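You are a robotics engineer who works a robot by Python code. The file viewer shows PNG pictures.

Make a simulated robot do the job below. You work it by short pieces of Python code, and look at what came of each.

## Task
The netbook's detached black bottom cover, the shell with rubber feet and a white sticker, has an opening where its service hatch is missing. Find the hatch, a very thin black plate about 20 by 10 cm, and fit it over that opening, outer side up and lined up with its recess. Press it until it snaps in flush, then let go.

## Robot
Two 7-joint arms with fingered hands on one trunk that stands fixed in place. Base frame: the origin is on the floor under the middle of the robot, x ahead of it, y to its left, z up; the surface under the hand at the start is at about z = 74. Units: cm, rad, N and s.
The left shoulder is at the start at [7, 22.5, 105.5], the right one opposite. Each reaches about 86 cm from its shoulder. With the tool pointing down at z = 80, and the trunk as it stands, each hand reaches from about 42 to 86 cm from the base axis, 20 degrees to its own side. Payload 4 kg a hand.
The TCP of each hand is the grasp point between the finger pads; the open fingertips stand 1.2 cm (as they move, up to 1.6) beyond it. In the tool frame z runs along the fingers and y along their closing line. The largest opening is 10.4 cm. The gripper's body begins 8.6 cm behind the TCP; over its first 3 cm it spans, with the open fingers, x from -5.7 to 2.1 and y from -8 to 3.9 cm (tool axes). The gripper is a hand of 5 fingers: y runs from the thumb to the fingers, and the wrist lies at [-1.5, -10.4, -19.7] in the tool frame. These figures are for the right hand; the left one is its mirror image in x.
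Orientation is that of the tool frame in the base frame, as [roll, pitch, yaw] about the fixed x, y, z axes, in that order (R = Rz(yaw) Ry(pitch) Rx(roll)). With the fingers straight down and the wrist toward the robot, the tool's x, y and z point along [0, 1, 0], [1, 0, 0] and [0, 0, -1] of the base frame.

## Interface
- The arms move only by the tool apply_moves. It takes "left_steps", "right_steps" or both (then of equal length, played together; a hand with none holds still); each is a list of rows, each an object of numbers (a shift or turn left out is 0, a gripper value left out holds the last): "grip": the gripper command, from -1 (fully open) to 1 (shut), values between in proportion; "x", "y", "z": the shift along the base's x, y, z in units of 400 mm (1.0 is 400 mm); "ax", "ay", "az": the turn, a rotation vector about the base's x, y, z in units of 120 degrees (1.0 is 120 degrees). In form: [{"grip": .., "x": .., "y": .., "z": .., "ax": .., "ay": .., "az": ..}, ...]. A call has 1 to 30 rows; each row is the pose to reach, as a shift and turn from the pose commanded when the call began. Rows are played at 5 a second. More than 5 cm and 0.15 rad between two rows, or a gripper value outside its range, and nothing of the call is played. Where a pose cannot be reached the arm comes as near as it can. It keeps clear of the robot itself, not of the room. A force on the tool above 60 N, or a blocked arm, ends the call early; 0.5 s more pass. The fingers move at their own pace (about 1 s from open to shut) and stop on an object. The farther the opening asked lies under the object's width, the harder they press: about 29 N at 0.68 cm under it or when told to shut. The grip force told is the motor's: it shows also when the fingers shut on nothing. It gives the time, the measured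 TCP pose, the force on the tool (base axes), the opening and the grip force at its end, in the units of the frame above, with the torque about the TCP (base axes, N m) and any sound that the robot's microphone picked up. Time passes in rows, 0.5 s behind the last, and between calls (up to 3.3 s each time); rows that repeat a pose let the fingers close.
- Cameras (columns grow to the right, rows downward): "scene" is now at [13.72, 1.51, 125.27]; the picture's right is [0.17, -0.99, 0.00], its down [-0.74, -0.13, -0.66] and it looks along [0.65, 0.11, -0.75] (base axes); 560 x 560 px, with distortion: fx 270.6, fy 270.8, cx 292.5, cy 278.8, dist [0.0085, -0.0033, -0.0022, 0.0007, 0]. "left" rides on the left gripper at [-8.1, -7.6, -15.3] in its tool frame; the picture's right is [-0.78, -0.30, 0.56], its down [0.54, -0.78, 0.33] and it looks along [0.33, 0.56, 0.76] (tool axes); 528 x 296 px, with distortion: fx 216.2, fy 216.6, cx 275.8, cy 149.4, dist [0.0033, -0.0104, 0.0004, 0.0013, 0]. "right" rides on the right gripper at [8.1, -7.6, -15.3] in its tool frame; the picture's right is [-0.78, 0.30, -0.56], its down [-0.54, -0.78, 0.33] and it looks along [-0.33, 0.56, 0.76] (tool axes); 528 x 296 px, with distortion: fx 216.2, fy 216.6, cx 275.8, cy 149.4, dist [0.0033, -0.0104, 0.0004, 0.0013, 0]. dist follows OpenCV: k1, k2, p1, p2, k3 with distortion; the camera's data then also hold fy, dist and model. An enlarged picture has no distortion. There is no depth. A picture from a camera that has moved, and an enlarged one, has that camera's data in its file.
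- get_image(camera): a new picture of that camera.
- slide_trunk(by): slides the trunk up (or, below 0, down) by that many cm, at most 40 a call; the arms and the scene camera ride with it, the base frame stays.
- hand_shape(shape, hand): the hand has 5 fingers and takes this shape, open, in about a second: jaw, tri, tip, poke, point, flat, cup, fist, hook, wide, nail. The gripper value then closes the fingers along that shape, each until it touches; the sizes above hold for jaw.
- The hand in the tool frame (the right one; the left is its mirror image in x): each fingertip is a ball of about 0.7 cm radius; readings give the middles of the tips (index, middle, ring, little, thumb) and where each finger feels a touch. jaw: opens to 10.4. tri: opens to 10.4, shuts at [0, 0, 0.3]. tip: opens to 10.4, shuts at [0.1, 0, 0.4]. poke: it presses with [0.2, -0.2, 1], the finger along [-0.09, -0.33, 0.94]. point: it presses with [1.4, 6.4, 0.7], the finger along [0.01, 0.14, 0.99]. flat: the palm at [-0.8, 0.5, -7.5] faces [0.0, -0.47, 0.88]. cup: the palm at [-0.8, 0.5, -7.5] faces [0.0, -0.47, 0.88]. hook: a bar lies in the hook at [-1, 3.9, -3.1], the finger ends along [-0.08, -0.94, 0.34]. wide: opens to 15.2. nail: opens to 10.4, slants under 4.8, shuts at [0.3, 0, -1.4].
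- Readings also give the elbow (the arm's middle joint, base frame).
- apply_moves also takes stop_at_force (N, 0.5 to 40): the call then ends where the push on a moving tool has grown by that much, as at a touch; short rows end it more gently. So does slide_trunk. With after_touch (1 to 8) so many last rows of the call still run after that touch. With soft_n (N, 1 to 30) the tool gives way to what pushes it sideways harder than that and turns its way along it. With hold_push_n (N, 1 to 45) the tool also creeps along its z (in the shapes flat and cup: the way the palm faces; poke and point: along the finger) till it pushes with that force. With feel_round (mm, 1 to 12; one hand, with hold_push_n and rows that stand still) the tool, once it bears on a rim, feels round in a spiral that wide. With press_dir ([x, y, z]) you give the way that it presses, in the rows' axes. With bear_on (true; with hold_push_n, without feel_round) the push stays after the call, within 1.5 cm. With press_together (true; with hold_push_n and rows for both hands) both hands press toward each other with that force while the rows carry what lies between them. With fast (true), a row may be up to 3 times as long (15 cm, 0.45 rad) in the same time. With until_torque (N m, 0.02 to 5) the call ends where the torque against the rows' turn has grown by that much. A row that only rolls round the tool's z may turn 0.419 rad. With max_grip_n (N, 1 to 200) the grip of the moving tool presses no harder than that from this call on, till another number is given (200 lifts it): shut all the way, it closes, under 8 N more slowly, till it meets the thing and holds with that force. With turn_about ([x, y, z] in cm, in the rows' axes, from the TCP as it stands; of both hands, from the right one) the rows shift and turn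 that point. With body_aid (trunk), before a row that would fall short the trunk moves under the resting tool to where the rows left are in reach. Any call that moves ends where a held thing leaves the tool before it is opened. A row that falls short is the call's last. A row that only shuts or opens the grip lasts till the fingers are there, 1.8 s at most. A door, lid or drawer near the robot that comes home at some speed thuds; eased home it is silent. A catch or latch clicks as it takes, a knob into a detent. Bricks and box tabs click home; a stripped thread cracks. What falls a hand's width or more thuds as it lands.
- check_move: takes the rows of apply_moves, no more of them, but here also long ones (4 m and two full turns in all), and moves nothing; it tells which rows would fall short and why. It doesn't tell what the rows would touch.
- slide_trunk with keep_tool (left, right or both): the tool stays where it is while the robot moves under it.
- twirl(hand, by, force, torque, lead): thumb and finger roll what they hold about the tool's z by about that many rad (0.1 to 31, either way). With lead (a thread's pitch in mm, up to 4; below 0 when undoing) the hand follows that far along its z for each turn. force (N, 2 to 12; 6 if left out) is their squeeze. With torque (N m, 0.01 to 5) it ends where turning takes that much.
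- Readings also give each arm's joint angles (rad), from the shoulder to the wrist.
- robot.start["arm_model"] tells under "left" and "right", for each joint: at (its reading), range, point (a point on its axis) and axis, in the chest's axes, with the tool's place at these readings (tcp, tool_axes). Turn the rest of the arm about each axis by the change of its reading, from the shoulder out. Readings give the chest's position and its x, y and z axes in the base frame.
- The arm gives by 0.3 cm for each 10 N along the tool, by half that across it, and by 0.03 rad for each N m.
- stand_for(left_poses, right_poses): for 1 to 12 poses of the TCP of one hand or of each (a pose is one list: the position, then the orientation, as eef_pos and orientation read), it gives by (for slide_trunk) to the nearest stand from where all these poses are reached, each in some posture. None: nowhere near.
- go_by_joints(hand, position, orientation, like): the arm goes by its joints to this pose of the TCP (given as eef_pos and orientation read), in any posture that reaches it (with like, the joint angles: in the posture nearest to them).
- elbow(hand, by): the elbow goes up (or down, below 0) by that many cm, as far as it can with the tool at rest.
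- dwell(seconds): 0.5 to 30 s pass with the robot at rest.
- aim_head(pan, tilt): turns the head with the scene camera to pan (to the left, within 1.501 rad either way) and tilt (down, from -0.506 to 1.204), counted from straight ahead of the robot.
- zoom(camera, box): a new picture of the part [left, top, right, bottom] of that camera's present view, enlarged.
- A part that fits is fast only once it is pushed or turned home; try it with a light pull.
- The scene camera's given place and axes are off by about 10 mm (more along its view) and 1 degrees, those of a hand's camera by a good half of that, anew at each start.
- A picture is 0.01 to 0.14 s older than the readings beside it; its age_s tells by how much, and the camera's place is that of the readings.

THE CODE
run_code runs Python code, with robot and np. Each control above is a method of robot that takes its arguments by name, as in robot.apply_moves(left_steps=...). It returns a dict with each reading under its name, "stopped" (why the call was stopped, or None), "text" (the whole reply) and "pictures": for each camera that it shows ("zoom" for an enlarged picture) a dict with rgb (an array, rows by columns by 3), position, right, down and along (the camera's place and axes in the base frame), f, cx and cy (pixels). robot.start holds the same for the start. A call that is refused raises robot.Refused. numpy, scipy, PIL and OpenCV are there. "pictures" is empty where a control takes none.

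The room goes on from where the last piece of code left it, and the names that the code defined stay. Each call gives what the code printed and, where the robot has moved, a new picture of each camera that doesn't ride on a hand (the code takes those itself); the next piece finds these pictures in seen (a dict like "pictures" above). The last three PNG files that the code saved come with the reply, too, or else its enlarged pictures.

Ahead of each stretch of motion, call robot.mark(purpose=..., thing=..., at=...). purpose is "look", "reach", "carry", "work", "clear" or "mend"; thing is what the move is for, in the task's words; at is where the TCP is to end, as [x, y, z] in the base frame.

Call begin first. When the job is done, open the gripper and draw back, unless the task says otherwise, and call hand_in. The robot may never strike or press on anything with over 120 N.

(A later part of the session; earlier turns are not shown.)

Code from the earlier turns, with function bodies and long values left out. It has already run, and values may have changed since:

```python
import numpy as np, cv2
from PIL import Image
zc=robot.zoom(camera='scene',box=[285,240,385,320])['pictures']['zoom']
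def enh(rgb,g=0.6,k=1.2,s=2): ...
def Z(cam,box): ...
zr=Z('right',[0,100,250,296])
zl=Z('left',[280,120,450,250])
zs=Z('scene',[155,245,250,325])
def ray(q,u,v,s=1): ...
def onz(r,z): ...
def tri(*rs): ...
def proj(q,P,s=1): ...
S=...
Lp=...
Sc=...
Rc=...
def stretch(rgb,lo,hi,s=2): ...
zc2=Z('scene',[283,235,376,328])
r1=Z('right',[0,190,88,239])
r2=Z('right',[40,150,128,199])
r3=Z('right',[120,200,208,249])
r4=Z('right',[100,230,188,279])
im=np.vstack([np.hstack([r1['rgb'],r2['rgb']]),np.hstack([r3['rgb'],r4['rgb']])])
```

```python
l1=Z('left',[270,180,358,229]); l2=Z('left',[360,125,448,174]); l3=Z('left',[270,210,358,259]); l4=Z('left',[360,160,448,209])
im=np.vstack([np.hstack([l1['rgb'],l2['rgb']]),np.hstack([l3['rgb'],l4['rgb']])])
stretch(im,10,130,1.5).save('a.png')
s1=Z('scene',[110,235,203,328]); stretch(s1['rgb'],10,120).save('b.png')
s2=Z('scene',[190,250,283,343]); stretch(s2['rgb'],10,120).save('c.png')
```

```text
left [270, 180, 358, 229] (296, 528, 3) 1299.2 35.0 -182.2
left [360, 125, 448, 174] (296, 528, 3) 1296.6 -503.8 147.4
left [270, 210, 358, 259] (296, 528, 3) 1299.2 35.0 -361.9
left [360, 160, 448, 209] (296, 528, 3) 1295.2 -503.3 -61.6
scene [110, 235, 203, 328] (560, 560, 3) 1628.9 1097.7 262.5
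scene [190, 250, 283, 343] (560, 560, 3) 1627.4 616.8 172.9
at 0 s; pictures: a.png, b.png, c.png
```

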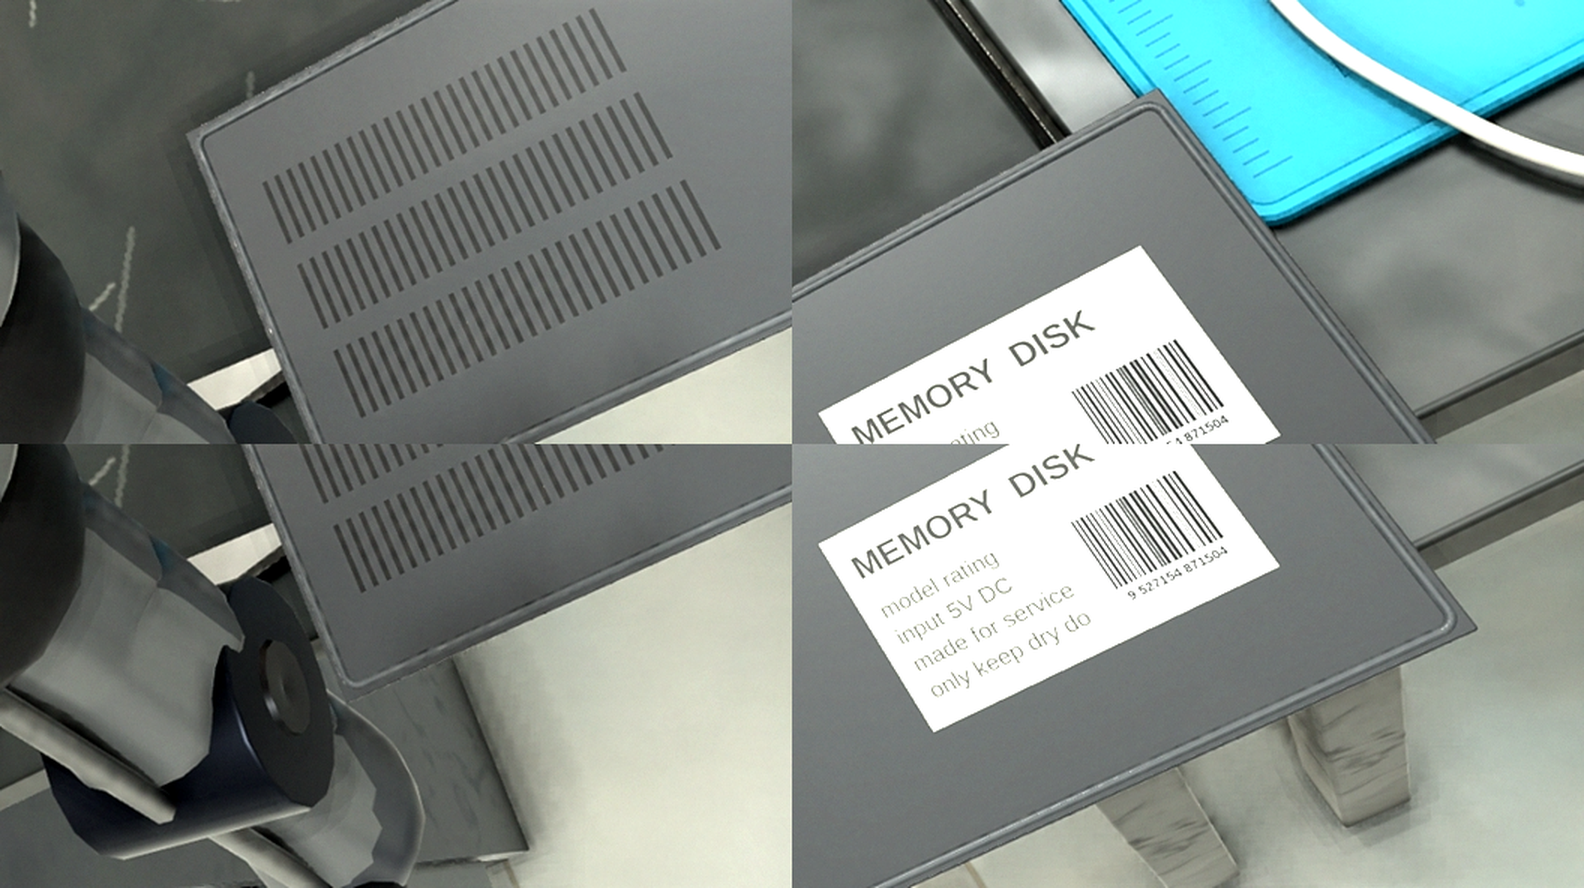

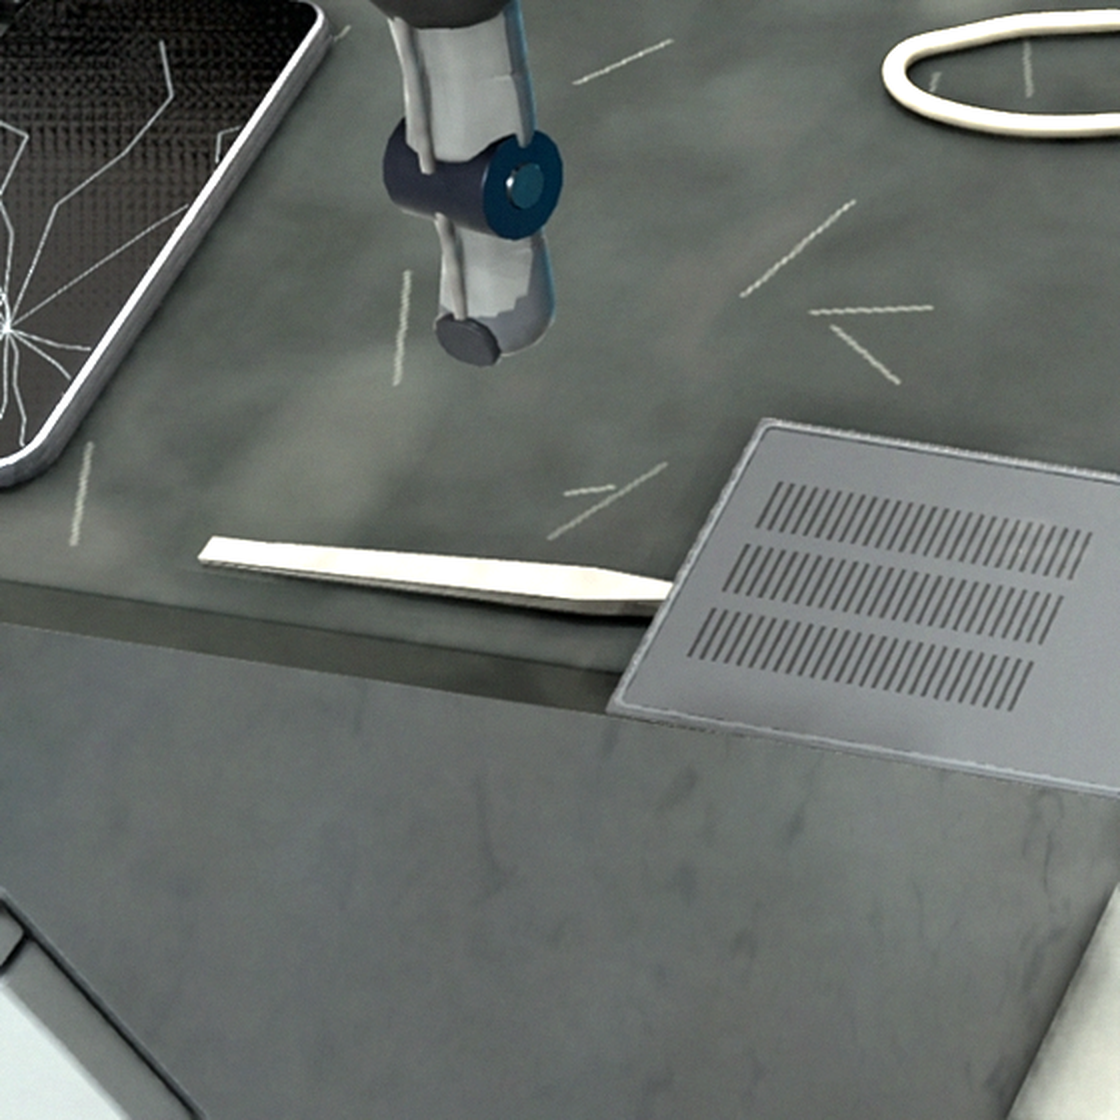

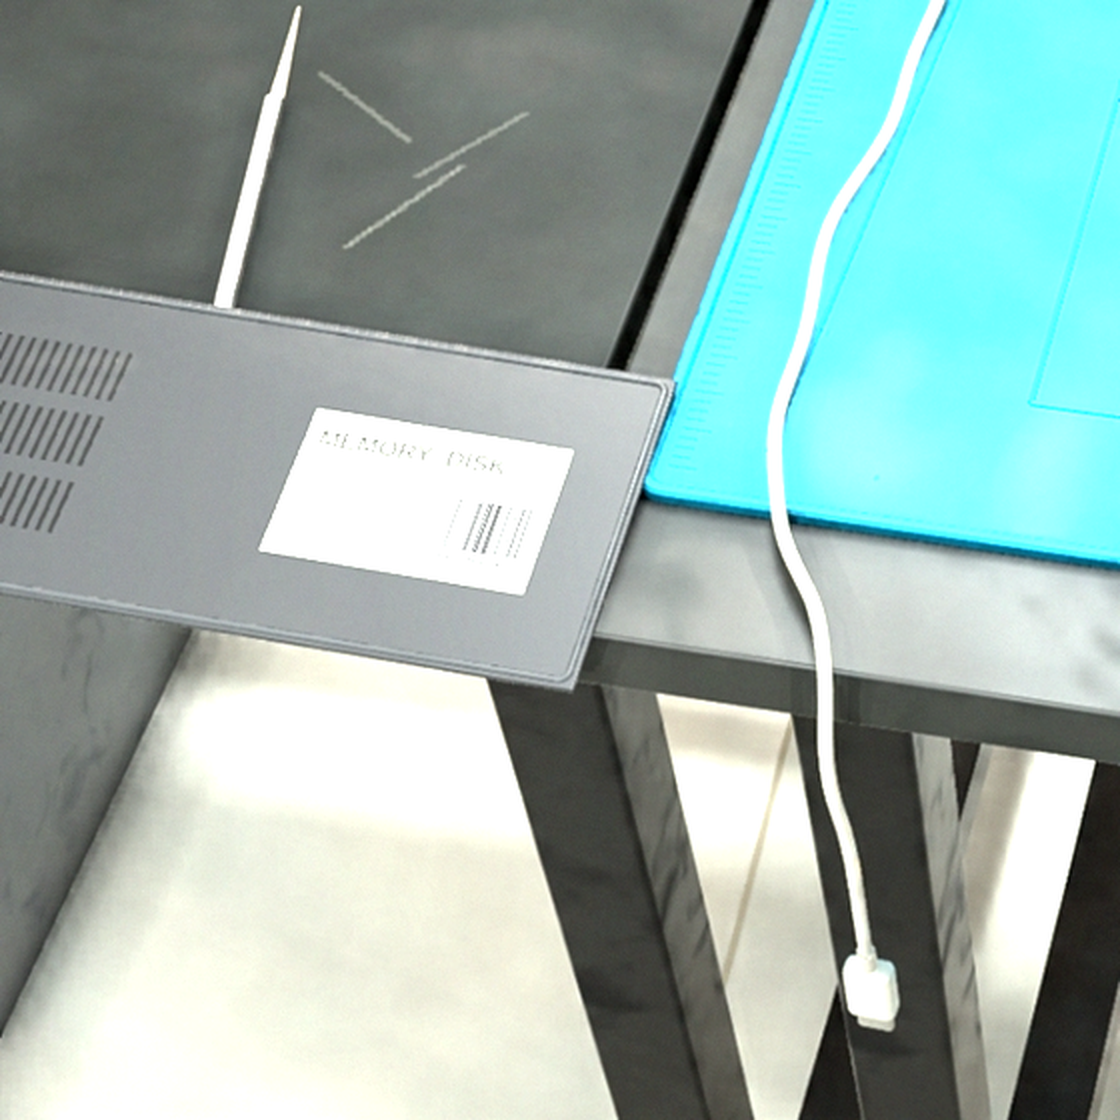

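```python
def mosaic(cam,box=None,mag=4,base=None):
    base=base or robot.get_image(camera=cam)['pictures'][cam]
    H,W=base['rgb'].shape[:2]
    box=box or [0,0,W,H]
    tw,th=W/mag,H/mag
    nx=max(1,int(np.ceil((box[2]-box[0]-tw)/(tw*0.9)))+1); ny=max(1,int(np.ceil((box[3]-box[1]-th)/(th*0.9)))+1)
    F=base['f']*mag
    cx=(base['cx']-box[0])*mag; cy=(base['cy']-box[1])*mag
    OW,OH=int((box[2]-box[0])*mag),int((box[3]-box[1])*mag)
    acc=np.zeros((OH,OW,3),np.float32);wt=np.zeros((OH,OW),np.float32)
    for x0 in np.linspace(box[0],max(box[0],box[2]-tw),nx):
        for y0 in np.linspace(box[1],max(box[1],box[3]-th),ny):
            q=robot.zoom(camera=cam,box=[float(x0),float(y0),float(min(W,x0+tw)),float(min(H,y0+th))])['pictures']['zoom']
            s=F/q['f']
            M=np.array([[s,0,cx-s*q['cx']],[0,s,cy-s*q['cy']]])
            h,w=q['rgb'].shape[:2]
            ww=np.minimum.outer(np.minimum(np.arange(h)+1,h-np.arange(h)),np.minimum(np.arange(w)+1,w-np.arange(w))).astype(np.float32)
            a=cv2.warpAffine(q['rgb'].astype(np.float32),M,(OW,OH),flags=cv2.INTER_CUBIC,borderMode=cv2.BORDER_REPLICATE)
            b=cv2.warpAffine(ww,M,(OW,OH))
            acc+=a*b[...,None];wt+=b
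    rgb=np.clip(acc/np.maximum(wt,1e-6)[...,None],0,255).astype(np.uint8)
    return dict(rgb=rgb,position=np.array(q['position']),right=np.array(q['right']),down=np.array(q['down']),along=np.array(q['along']),f=F,cx=cx,cy=cy)
import time
t=time.time()
MS=mosaic('scene',[60,130,520,470],mag=5); print(time.time()-t)
ML=mosaic('left',[180,0,528,296],mag=5); print(time.time()-t)
MR=mosaic('right',[0,0,330,296],mag=5); print(time.time()-t)
def rect(q,z,xr,yr,res=0.04):
    xs=np.arange(xr[1],xr[0],-res);ys=np.arange(yr[1],yr[0],-res)
    X,Y=np.meshgrid(xs,ys,indexing='ij')
    d=np.stack([X,Y,np.full_like(X,z)],-1)-q['position']
    w=d@q['along']
    u=(q['cx']+q['f']*(d@q['right'])/w).astype(np.float32);v=(q['cy']+q['f']*(d@q['down'])/w).astype(np.float32)
    return cv2.remap(q['rgb'],u,v,cv2.INTER_CUBIC),u,v
for n,q in (('a',MS),('b',ML),('c',MR)):
    enh(rect(q,74.5,(42,90),(-25,50),0.05)[0],s=1).save(n+'.png')
```

```text
23.265855073928833
40.60877585411072
56.40082335472107
at 0 s; pictures: a.png, b.png, c.png
```

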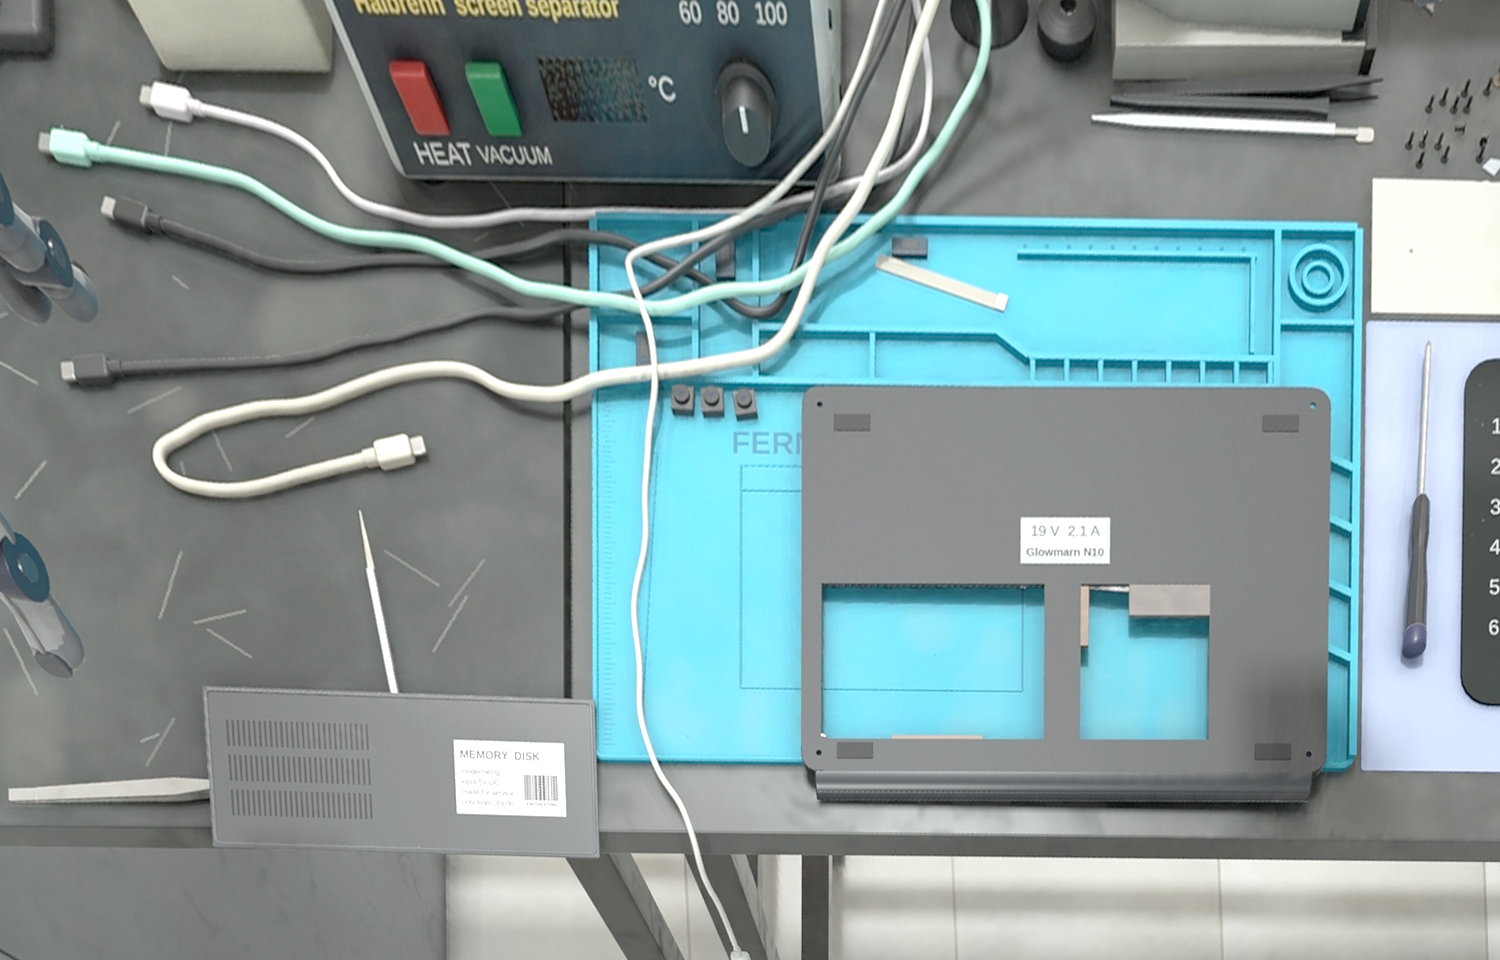

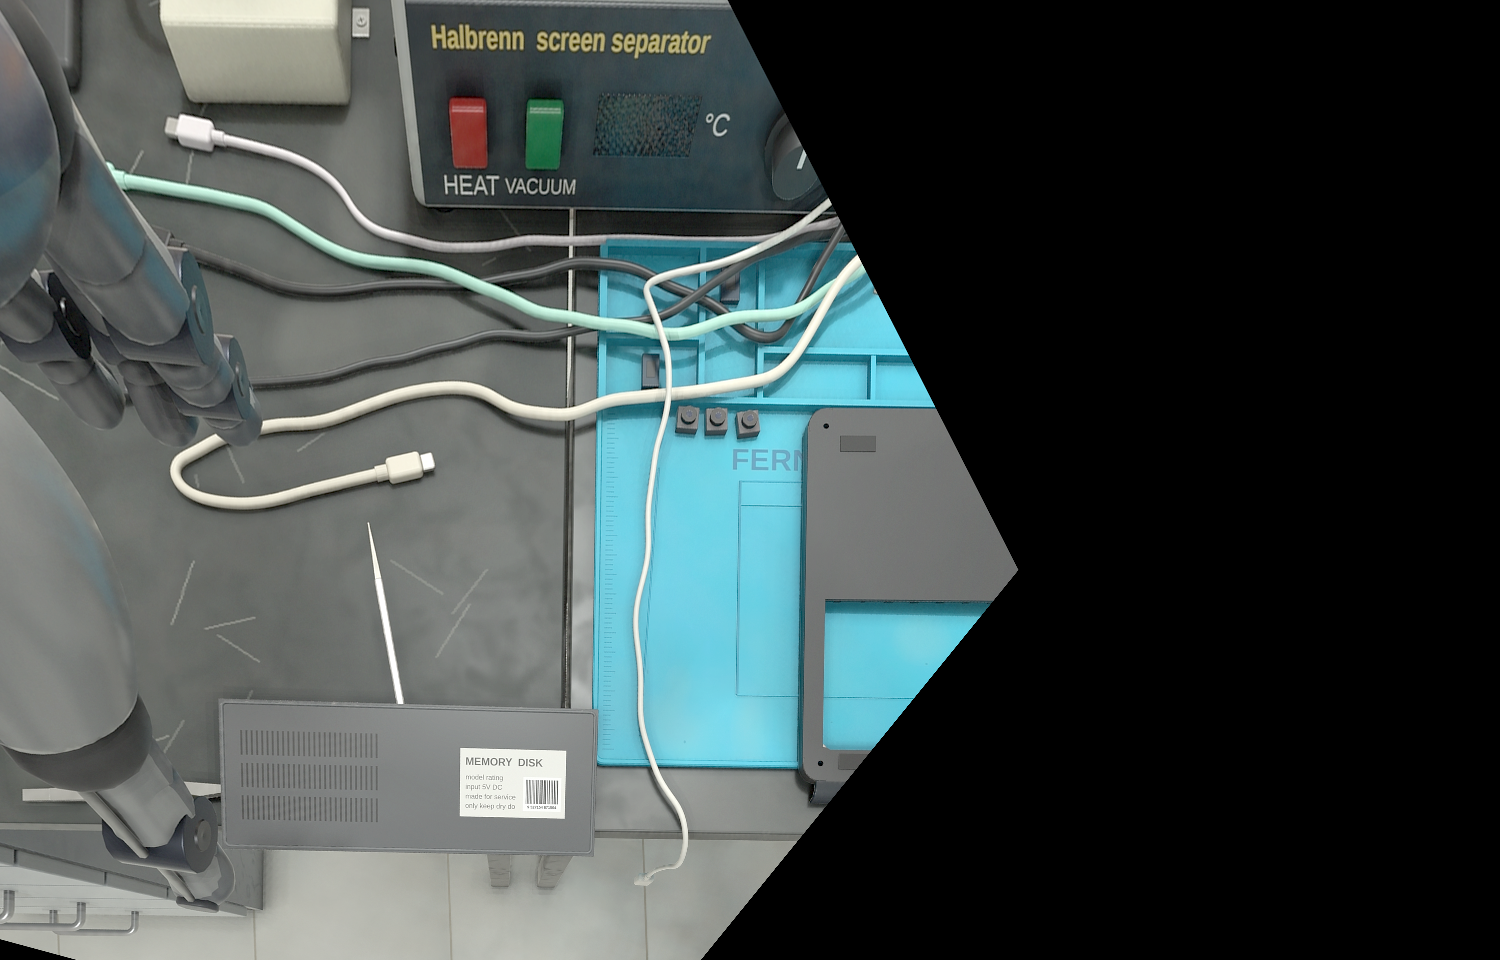

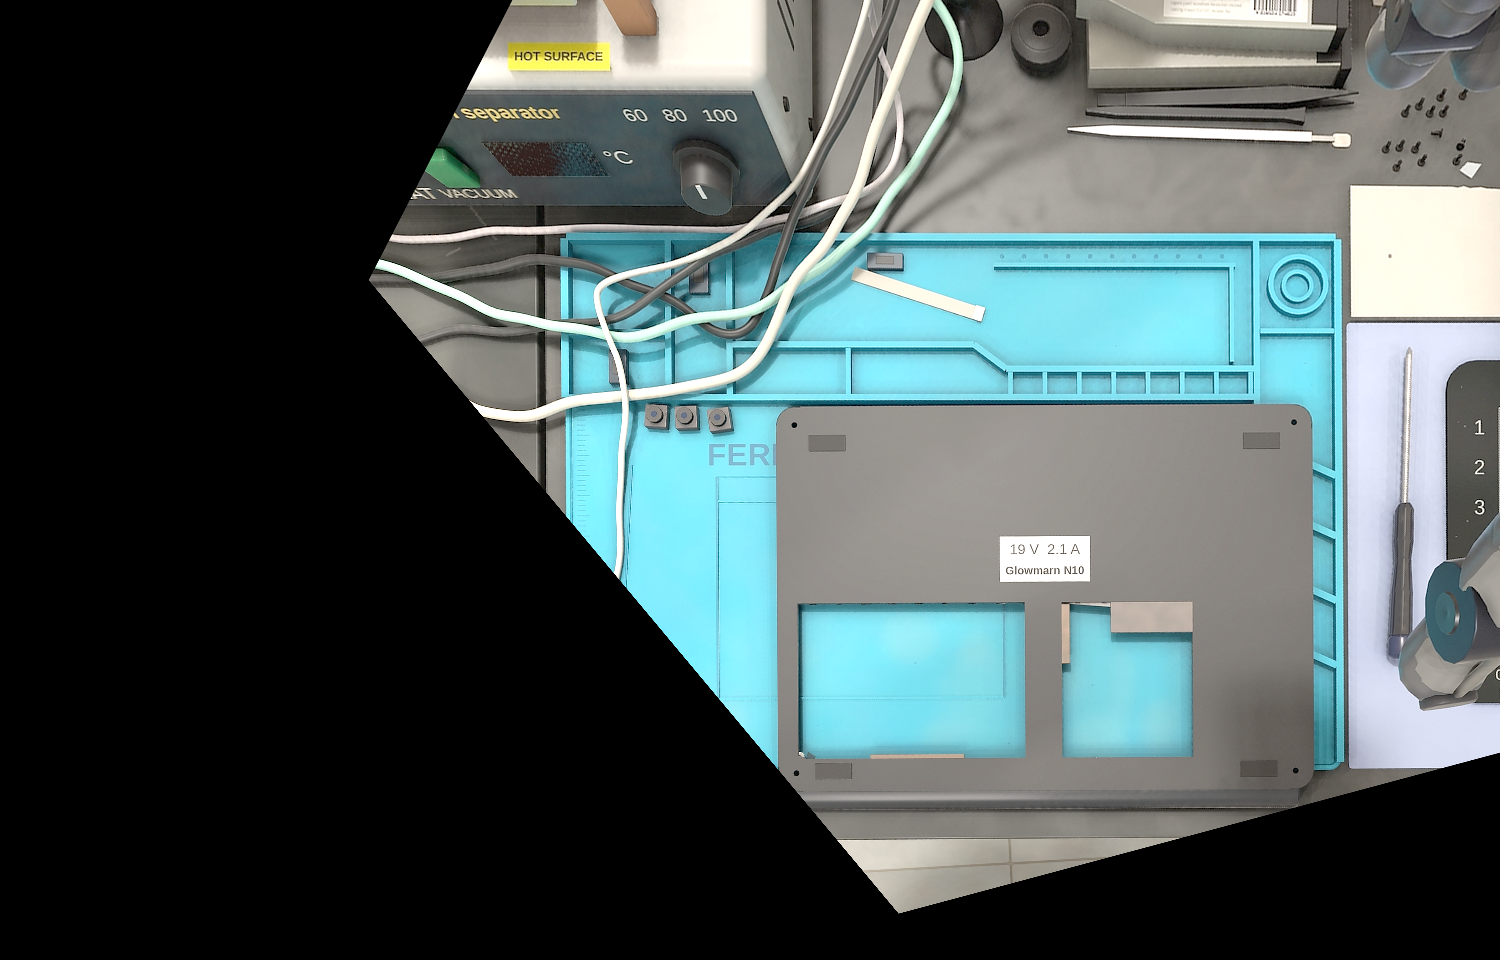

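```python
for n,q in (('a',MS),('b',ML),('c',MR)):
    Image.fromarray(rect(q,0,(10,110),(-50,100),0.125)[0]).save(n+'.png')
```

```text
at 0 s; pictures: a.png, b.png, c.png
```

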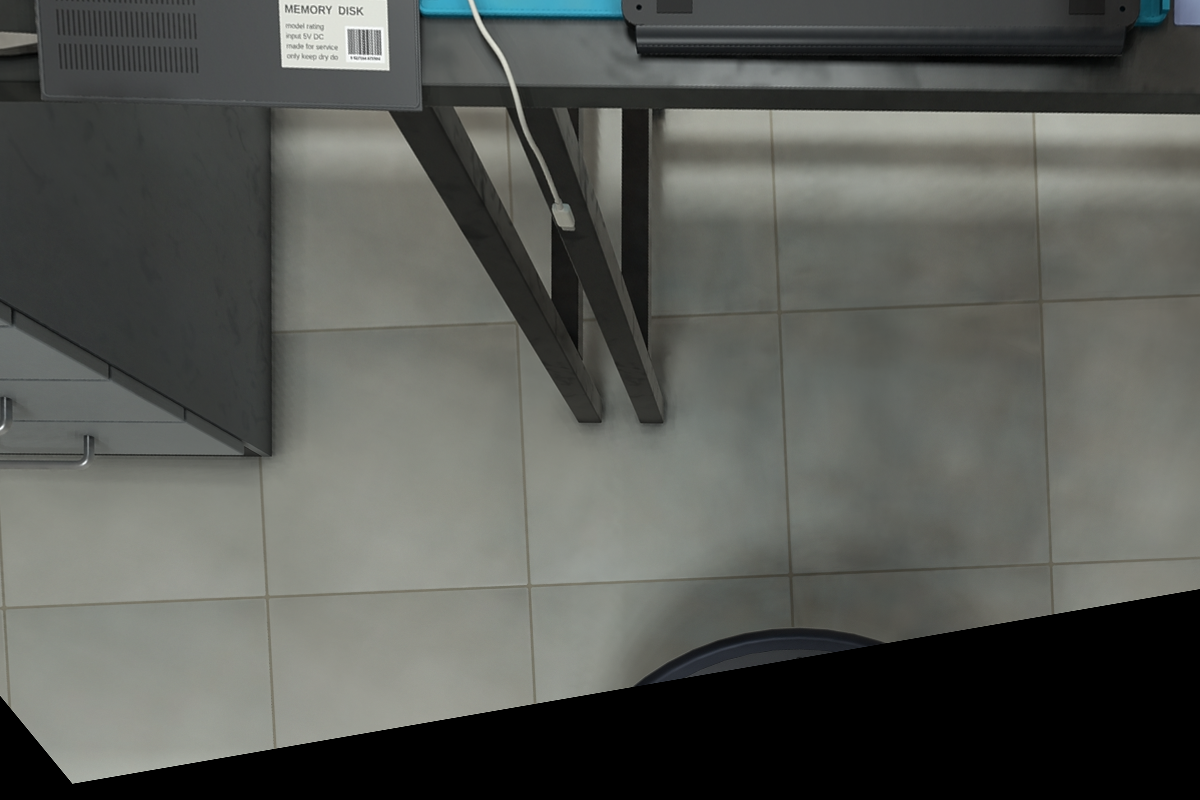

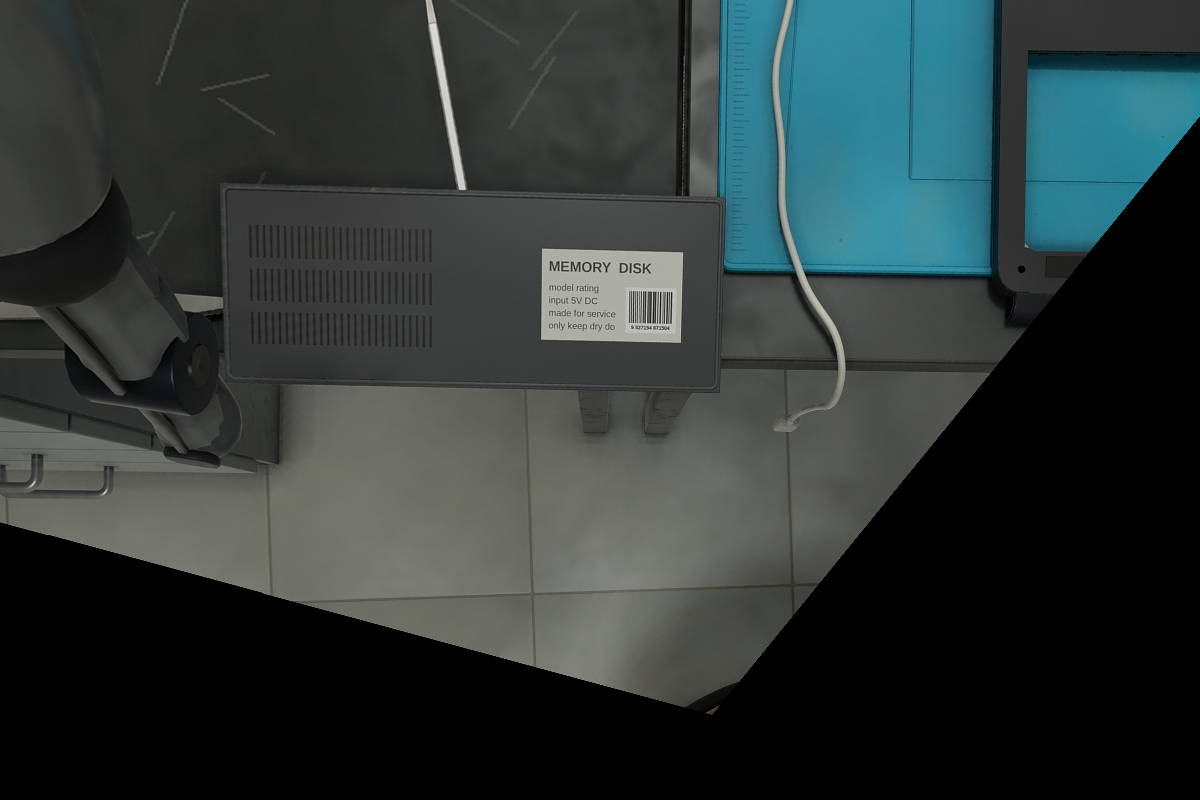

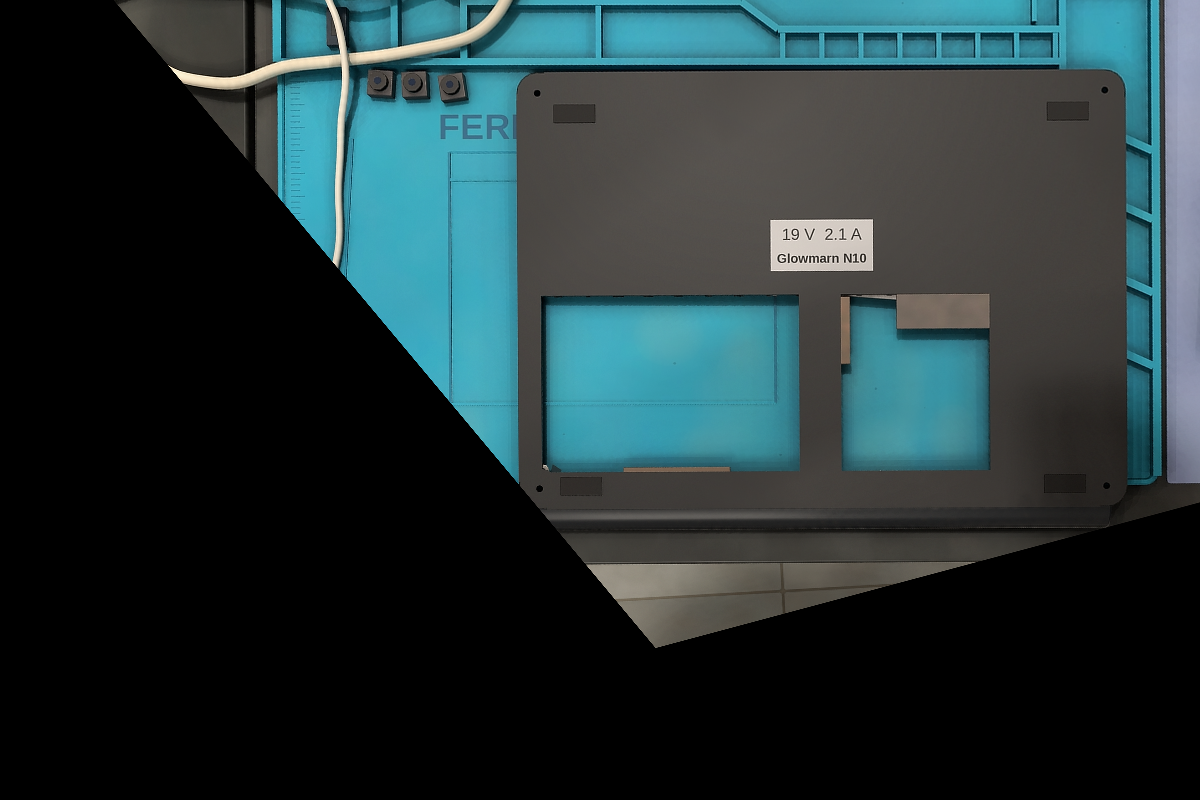

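```python
from scipy.optimize import least_squares
from scipy.spatial.transform import Rotation as Rot
cams={'S':MS,'L':ML,'R':MR}
RT={k:rect(q,74.5,(42,90),(-25,50),0.05) for k,q in cams.items()}
def g(im): return cv2.GaussianBlur(cv2.cvtColor(im,cv2.COLOR_RGB2GRAY).astype(np.float32),(0,0),1.0)
G={k:g(v[0]) for k,v in RT.items()}
def refine(A,pa,B,pb,h=14,r=5):
    T=cv2.getRectSubPix(A,(2*h+1,2*h+1),tuple(map(float,pa)))
    W=cv2.getRectSubPix(B,(2*(h+r)+1,)*2,tuple(map(float,pb)))
    c=cv2.matchTemplate(W,T,cv2.TM_CCOEFF_NORMED)
    j,i=np.unravel_index(c.argmax(),c.shape)
    if not(0<i<2*r and 0<j<2*r): return np.array(pb,float),0
    dx=(c[j,i-1]-c[j,i+1])/(2*(c[j,i-1]-2*c[j,i]+c[j,i+1]));dy=(c[j-1,i]-c[j+1,i])/(2*(c[j-1,i]-2*c[j,i]+c[j+1,i]))
    return np.array([pb[0]+i-r+dx,pb[1]+j-r+dy]),c.max()
def r2px(k,p,z=74.5,x1=90,y1=50,res=0.05): return proj(cams[k],[x1-p[1]*res,y1-p[0]*res,z])
F=[ # name, plane, S, L, R
('t1','t',(386,551),(391,561),None),('t2','t',(438,585),(442,594),None),('t3','t',(484,560),(487,569),None),('t4','t',(433,649),(436,656),None),
('t5','t',(181,552),(193,562),None),('t6','t',(160,618),(172,624),None),('t7','t',(200,626),(211,632),None),('t8','t',(250,657),(259,661),None),('t9','t',(245,611),(255,618),None),
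('t10','t',(229,468),(243,481),None),
('m1','m',(741,466),(740,482),(717,477)),('m2','m',(741,688),(737,694),None),('m3','m',(748,442),(747,459),(724,454)),('m4','m',(1022,690),None,(1004,697)),
('c1','c',(819,404),(826,426),(794,425)),('c2','c',(819,752),(820,763),(796,773)),('c3','c',(1312,405),None,(1293,422)),('c4','c',(1309,754),None,(1295,770)),
('f1','cf',(852,422),(858,443),(827,443)),('f2','cf',(1280,423),None,(1261,440)),('f3','cf',(854,750),None,(833,770)),('f4','cf',(1272,751),None,(1258,768)),
('k1','c',(1020,517),None,(1000,536)),('k2','c',(1110,518),None,(1090,536)),('k3','c',(1110,563),None,(1090,581)),('k4','c',(1020,563),None,(1000,582)),
('wa','w',(821,583),(826,599),(798,603)),('wb','w',(1044,584),None,(1025,602)),('wc','w',(1044,740),None,(1026,758)),('wf','w',(1210,585),None,(1193,601)),('wg','w',(1208,740),None,(1193,757)),('wh','w',(1080,740),None,(1063,757)),
('l1','h',(454,740),(460,748),None),('l2','h',(564,743),(566,751),None),('l3','h',(566,817),(565,818),None),('l4','h',(457,814),(460,816),None),
('TL','h',(203,686),(219,699),None),('TR','h',(595,701),(598,710),None),('BR','h',(599,857),(593,856),None),
('v1','h',(227,719),(241,730),None),('v2','h',(368,724),(377,734),None),('v3','h',(372,819),(377,822),None),('v4','h',(232,816),(242,820),None),
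('x1',None,(1000,301),None,(977,313)),('x2',None,(1411,251),None,(1390,256)),('x3',None,(1319,276),None,(1297,285)),('x4',None,(1364,134),None,(1341,140)),
('x5',None,(712,398),(716,417),(685,416)),('x6',None,(397,451),(404,467),None),('x7',None,(170,101),(196,132),None),('x8',None,(360,511),(368,522),None),('x9',None,(1093,118),None,(1068,129)),
('x10',None,(1479,427),None,None)]
obs=[];pl={}
for n,p_,s_,l_,r_ in F:
    if l_ is None and r_ is None: continue
    pl[n]=p_; obs.append((n,'S',r2px('S',s_),1.0))
    for k,pp in (('L',l_),('R',r_)):
        if pp is None: continue
        q_,c_=refine(G['S'],s_,G[k],pp,h=22 if n[0]=='f' else 12,r=4)
        if c_<0.75: print('weak',n,k,round(float(c_),2),q_-pp); q_=pp
        obs.append((n,k,r2px(k,q_),1.0 if c_>=0.75 else 2.0))
fl={'g00':((0,0),(790.5,575),(793,585),(783,590)),'g01':((0,1),(528.5,586),(533,594),None),'g02':((0,2),(267,597),None,None),'g03':((0,3),(4,607),None,None),'g0m':((0,-1),(1051,564),None,None),
'g10':((1,0),(779.5,313),None,None),'g1m':((1,-1),(1041,301.5),None,None),'leg1':(None,(590,422),(596,433),None),'leg2':(None,(651,422),(656,435),None),'cab':(None,(272,456),(279,463),None)}
grid={}
for n,(ij,*ps) in fl.items():
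    pl[n]='fl'
    if ij: grid[n]=ij
    for k,pp in zip('SLR',ps):
        if pp: obs.append((n,k,r2px(k,pp,0,110,100,0.125),1.5 if ij else 2.5))
names=list(pl)
def corr(q,e):
    R=Rot.from_rotvec(e[3:6]).as_matrix();o=dict(q)
    o['position']=np.array(q['position'])+e[:3]
    for a in('right','down','along'): o[a]=R@q[a]
    return o
X0=[]
for n in names:
    rs=[ray(cams[k],*p) for m,k,p,w in obs if m==n]
    X0.append(onz(rs[0],0) if pl[n]=='fl' else tri(*rs)[0])
def unpack(x): return {k:corr(cams[k],x[6*i:6*i+6]) for i,k in enumerate('SLR')},x[18:30],dict(zip(names,x[30:].reshape(-1,3)))
def res(x):
    C,e,P=unpack(x);r=[]
    for n,k,p,w in obs: r+=list((proj(C[k],P[n])-p)/w)
    for i,k in enumerate('SLR'):
        sp,sr=(0.7,0.011) if k=='S' else (0.35,0.006)
        r+=list(x[6*i:6*i+3]/sp)+list(x[6*i+3:6*i+6]/sr)
    for n in names:
        p=P[n]
        if pl[n]=='t': r.append((p[2]-e[0])/0.02)
        if pl[n]=='m': r.append((p[2]-e[1])/0.02)
        if pl[n]=='c': r.append((p[2]-e[2])/0.04)
        if pl[n]=='w': r.append((p[2]-e[2])/0.1)
        if pl[n]=='h': r.append((p[2]-e[3]-e[4]*(p[0]-51)-e[5]*(p[1]-29))/0.03)
        if pl[n]=='fl': r.append(p[2]/0.05)
        if n in grid:
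            i,j=grid[n];c,s=np.cos(e[9]),np.sin(e[9])
            r+=[(p[0]-e[6]-e[8]*(c*i-s*j))/0.03,(p[1]-e[7]-e[8]*(s*i+c*j))/0.03]
    r+=[(e[0]-74)/0.5,e[10],e[11]]
    return np.array(r)
x0=np.r_[np.zeros(18),74,74.3,75.5,75,0,0,38,1,32.7,0.04,0,0,np.ravel(X0)]
sol=least_squares(res,x0,loss='soft_l1',x_scale='jac')
C,e,P=unpack(sol.x)
np.set_printoptions(precision=3,suppress=True)
print(sol.cost,len(sol.fun),sol.x[:18].reshape(3,6),e)
for n in names: print(n,P[n].round(2),[np.linalg.norm(proj(C[k],P[n])-p).round(1) for m,k,p,w in obs if m==n])
cov=np.linalg.inv(sol.jac.T@sol.jac);print(np.sqrt(np.diag(cov))[:30])
```

```text
weak c2 R 0.63 [ 1.24 -0.92]
weak c3 R 0.61 [-0.62  2.11]
weak TR L 0.0 [0. 0.]
weak BR L 0.0 [0. 0.]
weak x5 L 0.63 [1.67 1.13]
weak x5 R 0.65 [0.63 0.59]
weak x6 L 0.0 [0. 0.]
21.9937693221871 338 [[ 0.359  0.393  0.339 -0.003  0.015  0.   ]
 [-0.316  0.21   0.403  0.002  0.001  0.009]
 [ 0.172 -0.407 -0.842 -0.006 -0.    -0.01 ]] [73.821 73.988 74.708 74.36   0.09   0.033 36.606  1.234 32.681  0.042
  0.    -0.   ]
t1 [62.23 31.02 73.82] [np.float64(0.6), np.float64(0.4)]
t2 [60.55 28.44 73.82] [np.float64(0.3), np.float64(0.2)]
t3 [61.84 26.15 73.82] [np.float64(0.5), np.float64(0.3)]
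t4 [57.4  28.75 73.82] [np.float64(0.3), np.float64(0.1)]
t5 [62.13 41.34 73.82] [np.float64(0.6), np.float64(0.4)]
t6 [58.89 42.42 73.82] [np.float64(0.1), np.float64(0.0)]
t7 [58.5  40.41 73.82] [np.float64(0.1), np.float64(0.1)]
t8 [56.96 37.92 73.82] [np.float64(0.1), np.float64(0.1)]
t9 [59.25 38.18 73.82] [np.float64(0.5), np.float64(0.3)]
t10 [66.31 38.87 73.82] [np.float64(0.1), np.float64(0.1)]
m1 [66.32 13.21 73.99] [np.float64(0.2), np.float64(0.2), np.float64(0.2)]
m2 [55.35 13.23 73.99] [np.float64(0.0), np.float64(0.0)]
m3 [67.48 12.84 73.99] [np.float64(0.2), np.float64(0.3), np.float64(0.3)]
m4 [55.33 -0.88 73.99] [np.float64(0.6), np.float64(0.2)]
c1 [68.61  9.19 74.71] [np.float64(0.1), np.float64(0.2), np.float64(0.2)]
c2 [51.7   9.26 74.69] [np.float64(0.9), np.float64(0.3), np.float64(0.6)]
c3 [ 68.6  -15.14  74.71] [np.float64(0.5), np.float64(1.1)]
c4 [ 51.57 -15.09  74.72] [np.float64(0.7), np.float64(0.4)]
f1 [67.73  7.57 74.72] [np.float64(0.2), np.float64(0.2), np.float64(0.2)]
f2 [ 67.65 -13.53  74.82] [np.float64(0.1), np.float64(0.1)]
f3 [51.79  7.42 74.64] [np.float64(1.6), np.float64(0.5)]
f4 [ 51.72 -13.23  74.75] [np.float64(0.1), np.float64(0.1)]
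k1 [63.13 -0.73 74.71] [np.float64(0.4), np.float64(0.2)]
k2 [63.07 -5.17 74.72] [np.float64(0.7), np.float64(0.3)]
k3 [60.9  -5.17 74.71] [np.float64(0.4), np.float64(0.2)]
k4 [60.9  -0.73 74.71] [np.float64(0.2), np.float64(0.1)]
wa [60.01  9.14 74.67] [np.float64(0.9), np.float64(0.5), np.float64(1.9)]
wb [60.02 -1.95 74.62] [np.float64(0.8), np.float64(0.3)]
wc [52.34 -1.89 74.65] [np.float64(1.1), np.float64(0.5)]
wf [ 59.82 -10.13  74.74] [np.float64(0.3), np.float64(0.1)]
wg [ 52.29 -10.06  74.71] [np.float64(0.1), np.float64(0.1)]
wh [52.33 -3.89 74.68] [np.float64(3.8), np.float64(0.6)]
l1 [52.4  27.41 74.43] [np.float64(0.1), np.float64(0.1)]
l2 [52.38 22.02 74.26] [np.float64(0.3), np.float64(0.2)]
l3 [48.94 22.03 73.95] [np.float64(0.5), np.float64(0.2)]
l4 [48.97 27.42 74.13] [np.float64(0.5), np.float64(0.3)]
TL [54.55 39.41 75.02] [np.float64(0.2), np.float64(0.1)]
TR [54.39 20.42 74.38] [np.float64(0.3), np.float64(0.5)]
BR [47.11 20.51 73.73] [np.float64(0.5), np.float64(0.9)]
v1 [53.08 38.38 74.85] [np.float64(0.3), np.float64(0.2)]
v2 [53.01 31.56 74.63] [np.float64(0.4), np.float64(0.2)]
v3 [48.64 31.62 74.23] [np.float64(0.4), np.float64(0.2)]
v4 [48.64 38.46 74.46] [np.float64(0.3), np.float64(0.2)]
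x1 [74.35  0.26 74.1 ] [np.float64(0.2), np.float64(0.2)]
x2 [ 77.1  -20.32  73.91] [np.float64(0.2), np.float64(0.2)]
x3 [ 75.67 -15.67  74.07] [np.float64(0.0), np.float64(0.0)]
x4 [ 83.04 -17.99  73.75] [np.float64(0.3), np.float64(0.3)]
x5 [69.22 14.57 74.41] [np.float64(0.8), np.float64(1.3), np.float64(0.7)]
x6 [67.16 30.47 73.81] [np.float64(0.4), np.float64(1.2)]
x7 [83.66 41.24 74.32] [np.float64(0.1), np.float64(0.1)]
x8 [64.2  32.32 73.85] [np.float64(0.4), np.float64(0.3)]
x9 [83.49 -4.45 73.96] [np.float64(1.1), np.float64(0.6)]
g00 [36.61  1.23 -0.  ] [np.float64(0.4), np.float64(0.5), np.float64(0.4)]
g01 [35.23 33.88  0.  ] [np.float64(0.5), np.float64(0.8)]
g02 [33.85 66.54 -0.  ] [np.float64(0.4)]
g03 [32.48 99.19  0.01] [np.float64(1.3)]
g0m [ 37.98 -31.42  -0.  ] [np.float64(0.5)]
g10 [69.25  2.61 -0.  ] [np.float64(1.2)]
g1m [ 70.63 -30.04  -0.  ] [np.float64(0.4)]
leg1 [55.53 26.13  0.  ] [np.float64(1.0), np.float64(0.7)]
leg2 [55.41 18.55  0.  ] [np.float64(2.3), np.float64(1.5)]
cab [51.37 65.83 -0.  ] [np.float64(0.5), np.float64(0.4)]
[0.399 0.405 0.465 0.002 0.003 0.007 0.335 0.351 0.388 0.003 0.003 0.007
 0.322 0.381 0.422 0.003 0.003 0.007 0.326 0.321 0.32  0.338 0.017 0.007
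 0.452 0.455 0.127 0.007 1.    1.   ]
at 0 s; pictures: none, as the robot has not moved
```

```python
def Rof(o): return Rot.from_euler('xyz',o).as_matrix()
def eul(R): return Rot.from_matrix(R).as_euler('xyz')
cmd={'left':(np.array(robot.start['left_eef_pos'],float),Rof(robot.start['left_orientation'])),'right':(np.array(robot.start['right_eef_pos'],float),Rof(robot.start['right_orientation']))}
def row(hand,p,R,g=None):
    p0,R0=cmd[hand];d=(np.array(p)-p0)/40;a=Rot.from_matrix(R@R0.T).as_rotvec()/np.radians(120)
    r=dict(x=float(d[0]),y=float(d[1]),z=float(d[2]),ax=float(a[0]),ay=float(a[1]),az=float(a[2]))
    if g is not None: r['grip']=float(g)
    return r
def ease(n): 
    t=np.arange(1,n+1)/n; return t*t*(3-2*t)
def line(hand,p,R,n,g0=None,g1=None):
    p0,R0=cmd[hand];rv=Rot.from_matrix(R@R0.T).as_rotvec()
    return [row(hand,p0+(np.array(p)-p0)*s,Rot.from_rotvec(rv*s).as_matrix()@R0,None if g1 is None else g0+(g1-g0)*s) for s in ease(n)]
def gv(w): return 1-2*w/10.4
def show(r,h='left'):
    print('t',r['time'],'stopped',r['stopped'])
    for k in r:
        if k.startswith(h) or 'sound' in k or 'chest pos' in k: print(' ',k,r[k])
def frame(n,xdir):
    z=-np.array(n,float)/np.linalg.norm(n);x=np.array(xdir,float);x-=z*(x@z);x/=np.linalg.norm(x)
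    return np.column_stack([x,np.cross(z,x),z])
Rg=frame([-0.09,-0.033,1],P['TL']-P['TR'])
hc=(P['TL']+P['BR'])/2
pg=hc+Rg[:,0]*(-1.35)-Rg[:,2]*0.8
print(hc,Rg,pg)
Rd=frame([0,0,1],[0.005,1,0])
print(robot.check_move(left_steps=[row('left',pg-Rg[:,2]*5,Rg),row('left',pg,Rg),row('left',pg+[0,0,6],Rg),row('left',[54,12,82],Rd),row('left',[56.1,-1.8,80],Rd),row('left',[56.1,-1.8,76],Rd)])['text'])
enh(rect(C['L'],74.2,(44,66),(16,44),0.025)[0],s=1).save('a.png')
```

```text
[50.827 29.963 74.374] [[ 0.008  0.996  0.09 ]
 [ 0.999 -0.011  0.033]
 [ 0.034  0.089 -0.995]] [50.744 28.587 75.125]
every row is in reach
left fingertips at the last pose, as now bent (base frame): [[61.8, -2.4, 75.7], [61.9, -0.7, 75.6], [62.0, 1.0, 76.0], [61.7, 2.5, 77.9], [50.1, -1.7, 75.8]]
at 0 s; pictures: scene, a.png
```

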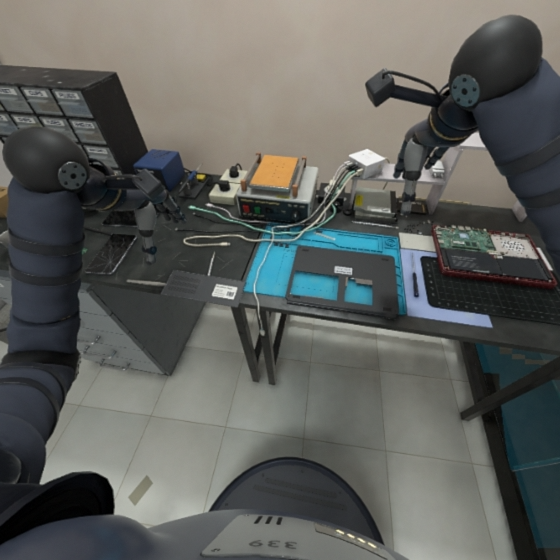

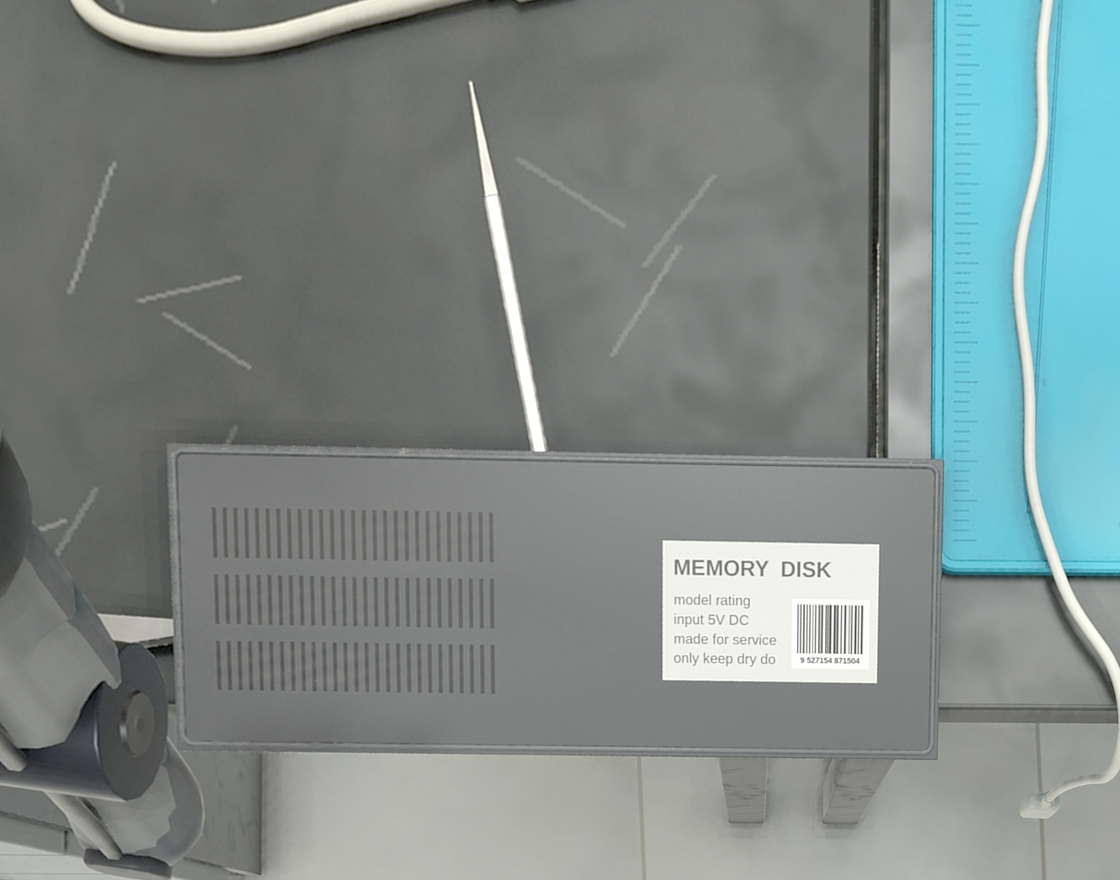

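```python
def play(hand,rows,**kw):
    r=robot.apply_moves(**{hand+'_steps':rows},**kw)
    p0,R0=cmd[hand];l=rows[-1]
    if r['stopped'] is None and 'hold_push_n' not in kw:
        cmd[hand]=(p0+40*np.array([l['x'],l['y'],l['z']]),Rot.from_rotvec(np.radians(120)*np.array([l['ax'],l['ay'],l['az']])).as_matrix()@R0)
    else:
        cmd[hand]=(np.array(r[hand+'_eef_pos'],float),Rof(r[hand+'_orientation']))
    return r
robot.mark(purpose='reach',thing='service hatch',at=[float(v) for v in pg])
r=robot.hand_shape(shape='tri',hand='left'); show(r)
r=play('left',line('left',pg-Rg[:,2]*3.5,Rg,8,-1,gv(8.9))); show(r); print(cmd['left'][0],eul(cmd['left'][1]))
rh=r
L1=robot.get_image(camera='left')['pictures']['left']
enh(L1['rgb'],s=3).save('a.png')
enh(Z('scene',[150,220,250,320])['rgb']).save('b.png')
```

```text
t 0.9 stopped None
  left_eef_pos [49.01, 32.68, 91.36]
  left_orientation [3.142, -0.001, 1.571]
  left_ft_force [-0.4, 0.1, 0.5]
  left_moment [0.01, 0.04, 0.01]
  left_finger_gap 10.23
  left_finger_force 0.1
  left_shape tri
  left_fingertips [[-0.74, 5.79, 0.33], [0.89, 5.84, 0.43], [2.51, -0.82, -4.92], [3.67, -0.88, -5.45], [0.0, -5.92, 0.14]]
  left_joint angles [0.607, 0.656, 0.038, 2.149, 0.738, -2.004, 0.346]
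  left_elbow [23.57, 42.87, 84.96]
  chest position [0.06, -0.16, 105.48]
t 3.1 stopped None
  left_eef_pos [50.36, 28.33, 78.8]
  left_orientation [3.053, -0.029, 1.564]
  left_ft_force [-0.9, -0.4, -0.4]
  left_moment [0.0, -0.02, 0.05]
  left_finger_gap 9.21
  left_finger_force 0.1
  left_shape tri
  left_fingertips [[-0.77, 4.86, 0.63], [0.91, 5.06, 0.39], [2.51, -0.65, -5.61], [3.67, -0.76, -6.17], [-0.01, -5.2, 0.31]]
  left_joint angles [0.265, 0.689, -0.169, 2.187, 0.489, -1.534, 0.468]
  left_elbow [15.54, 43.33, 81.08]
  left joints allow a turn about the tool's z of [3.84, -1.396]
  chest position [0.06, -0.16, 105.48]
[50.431 28.472 78.609] [ 3.052 -0.034  1.562]
scene [150, 220, 250, 320] (560, 560, 3) 1515.7 797.7 328.4
at 3 s; pictures: scene, a.png, b.png
```

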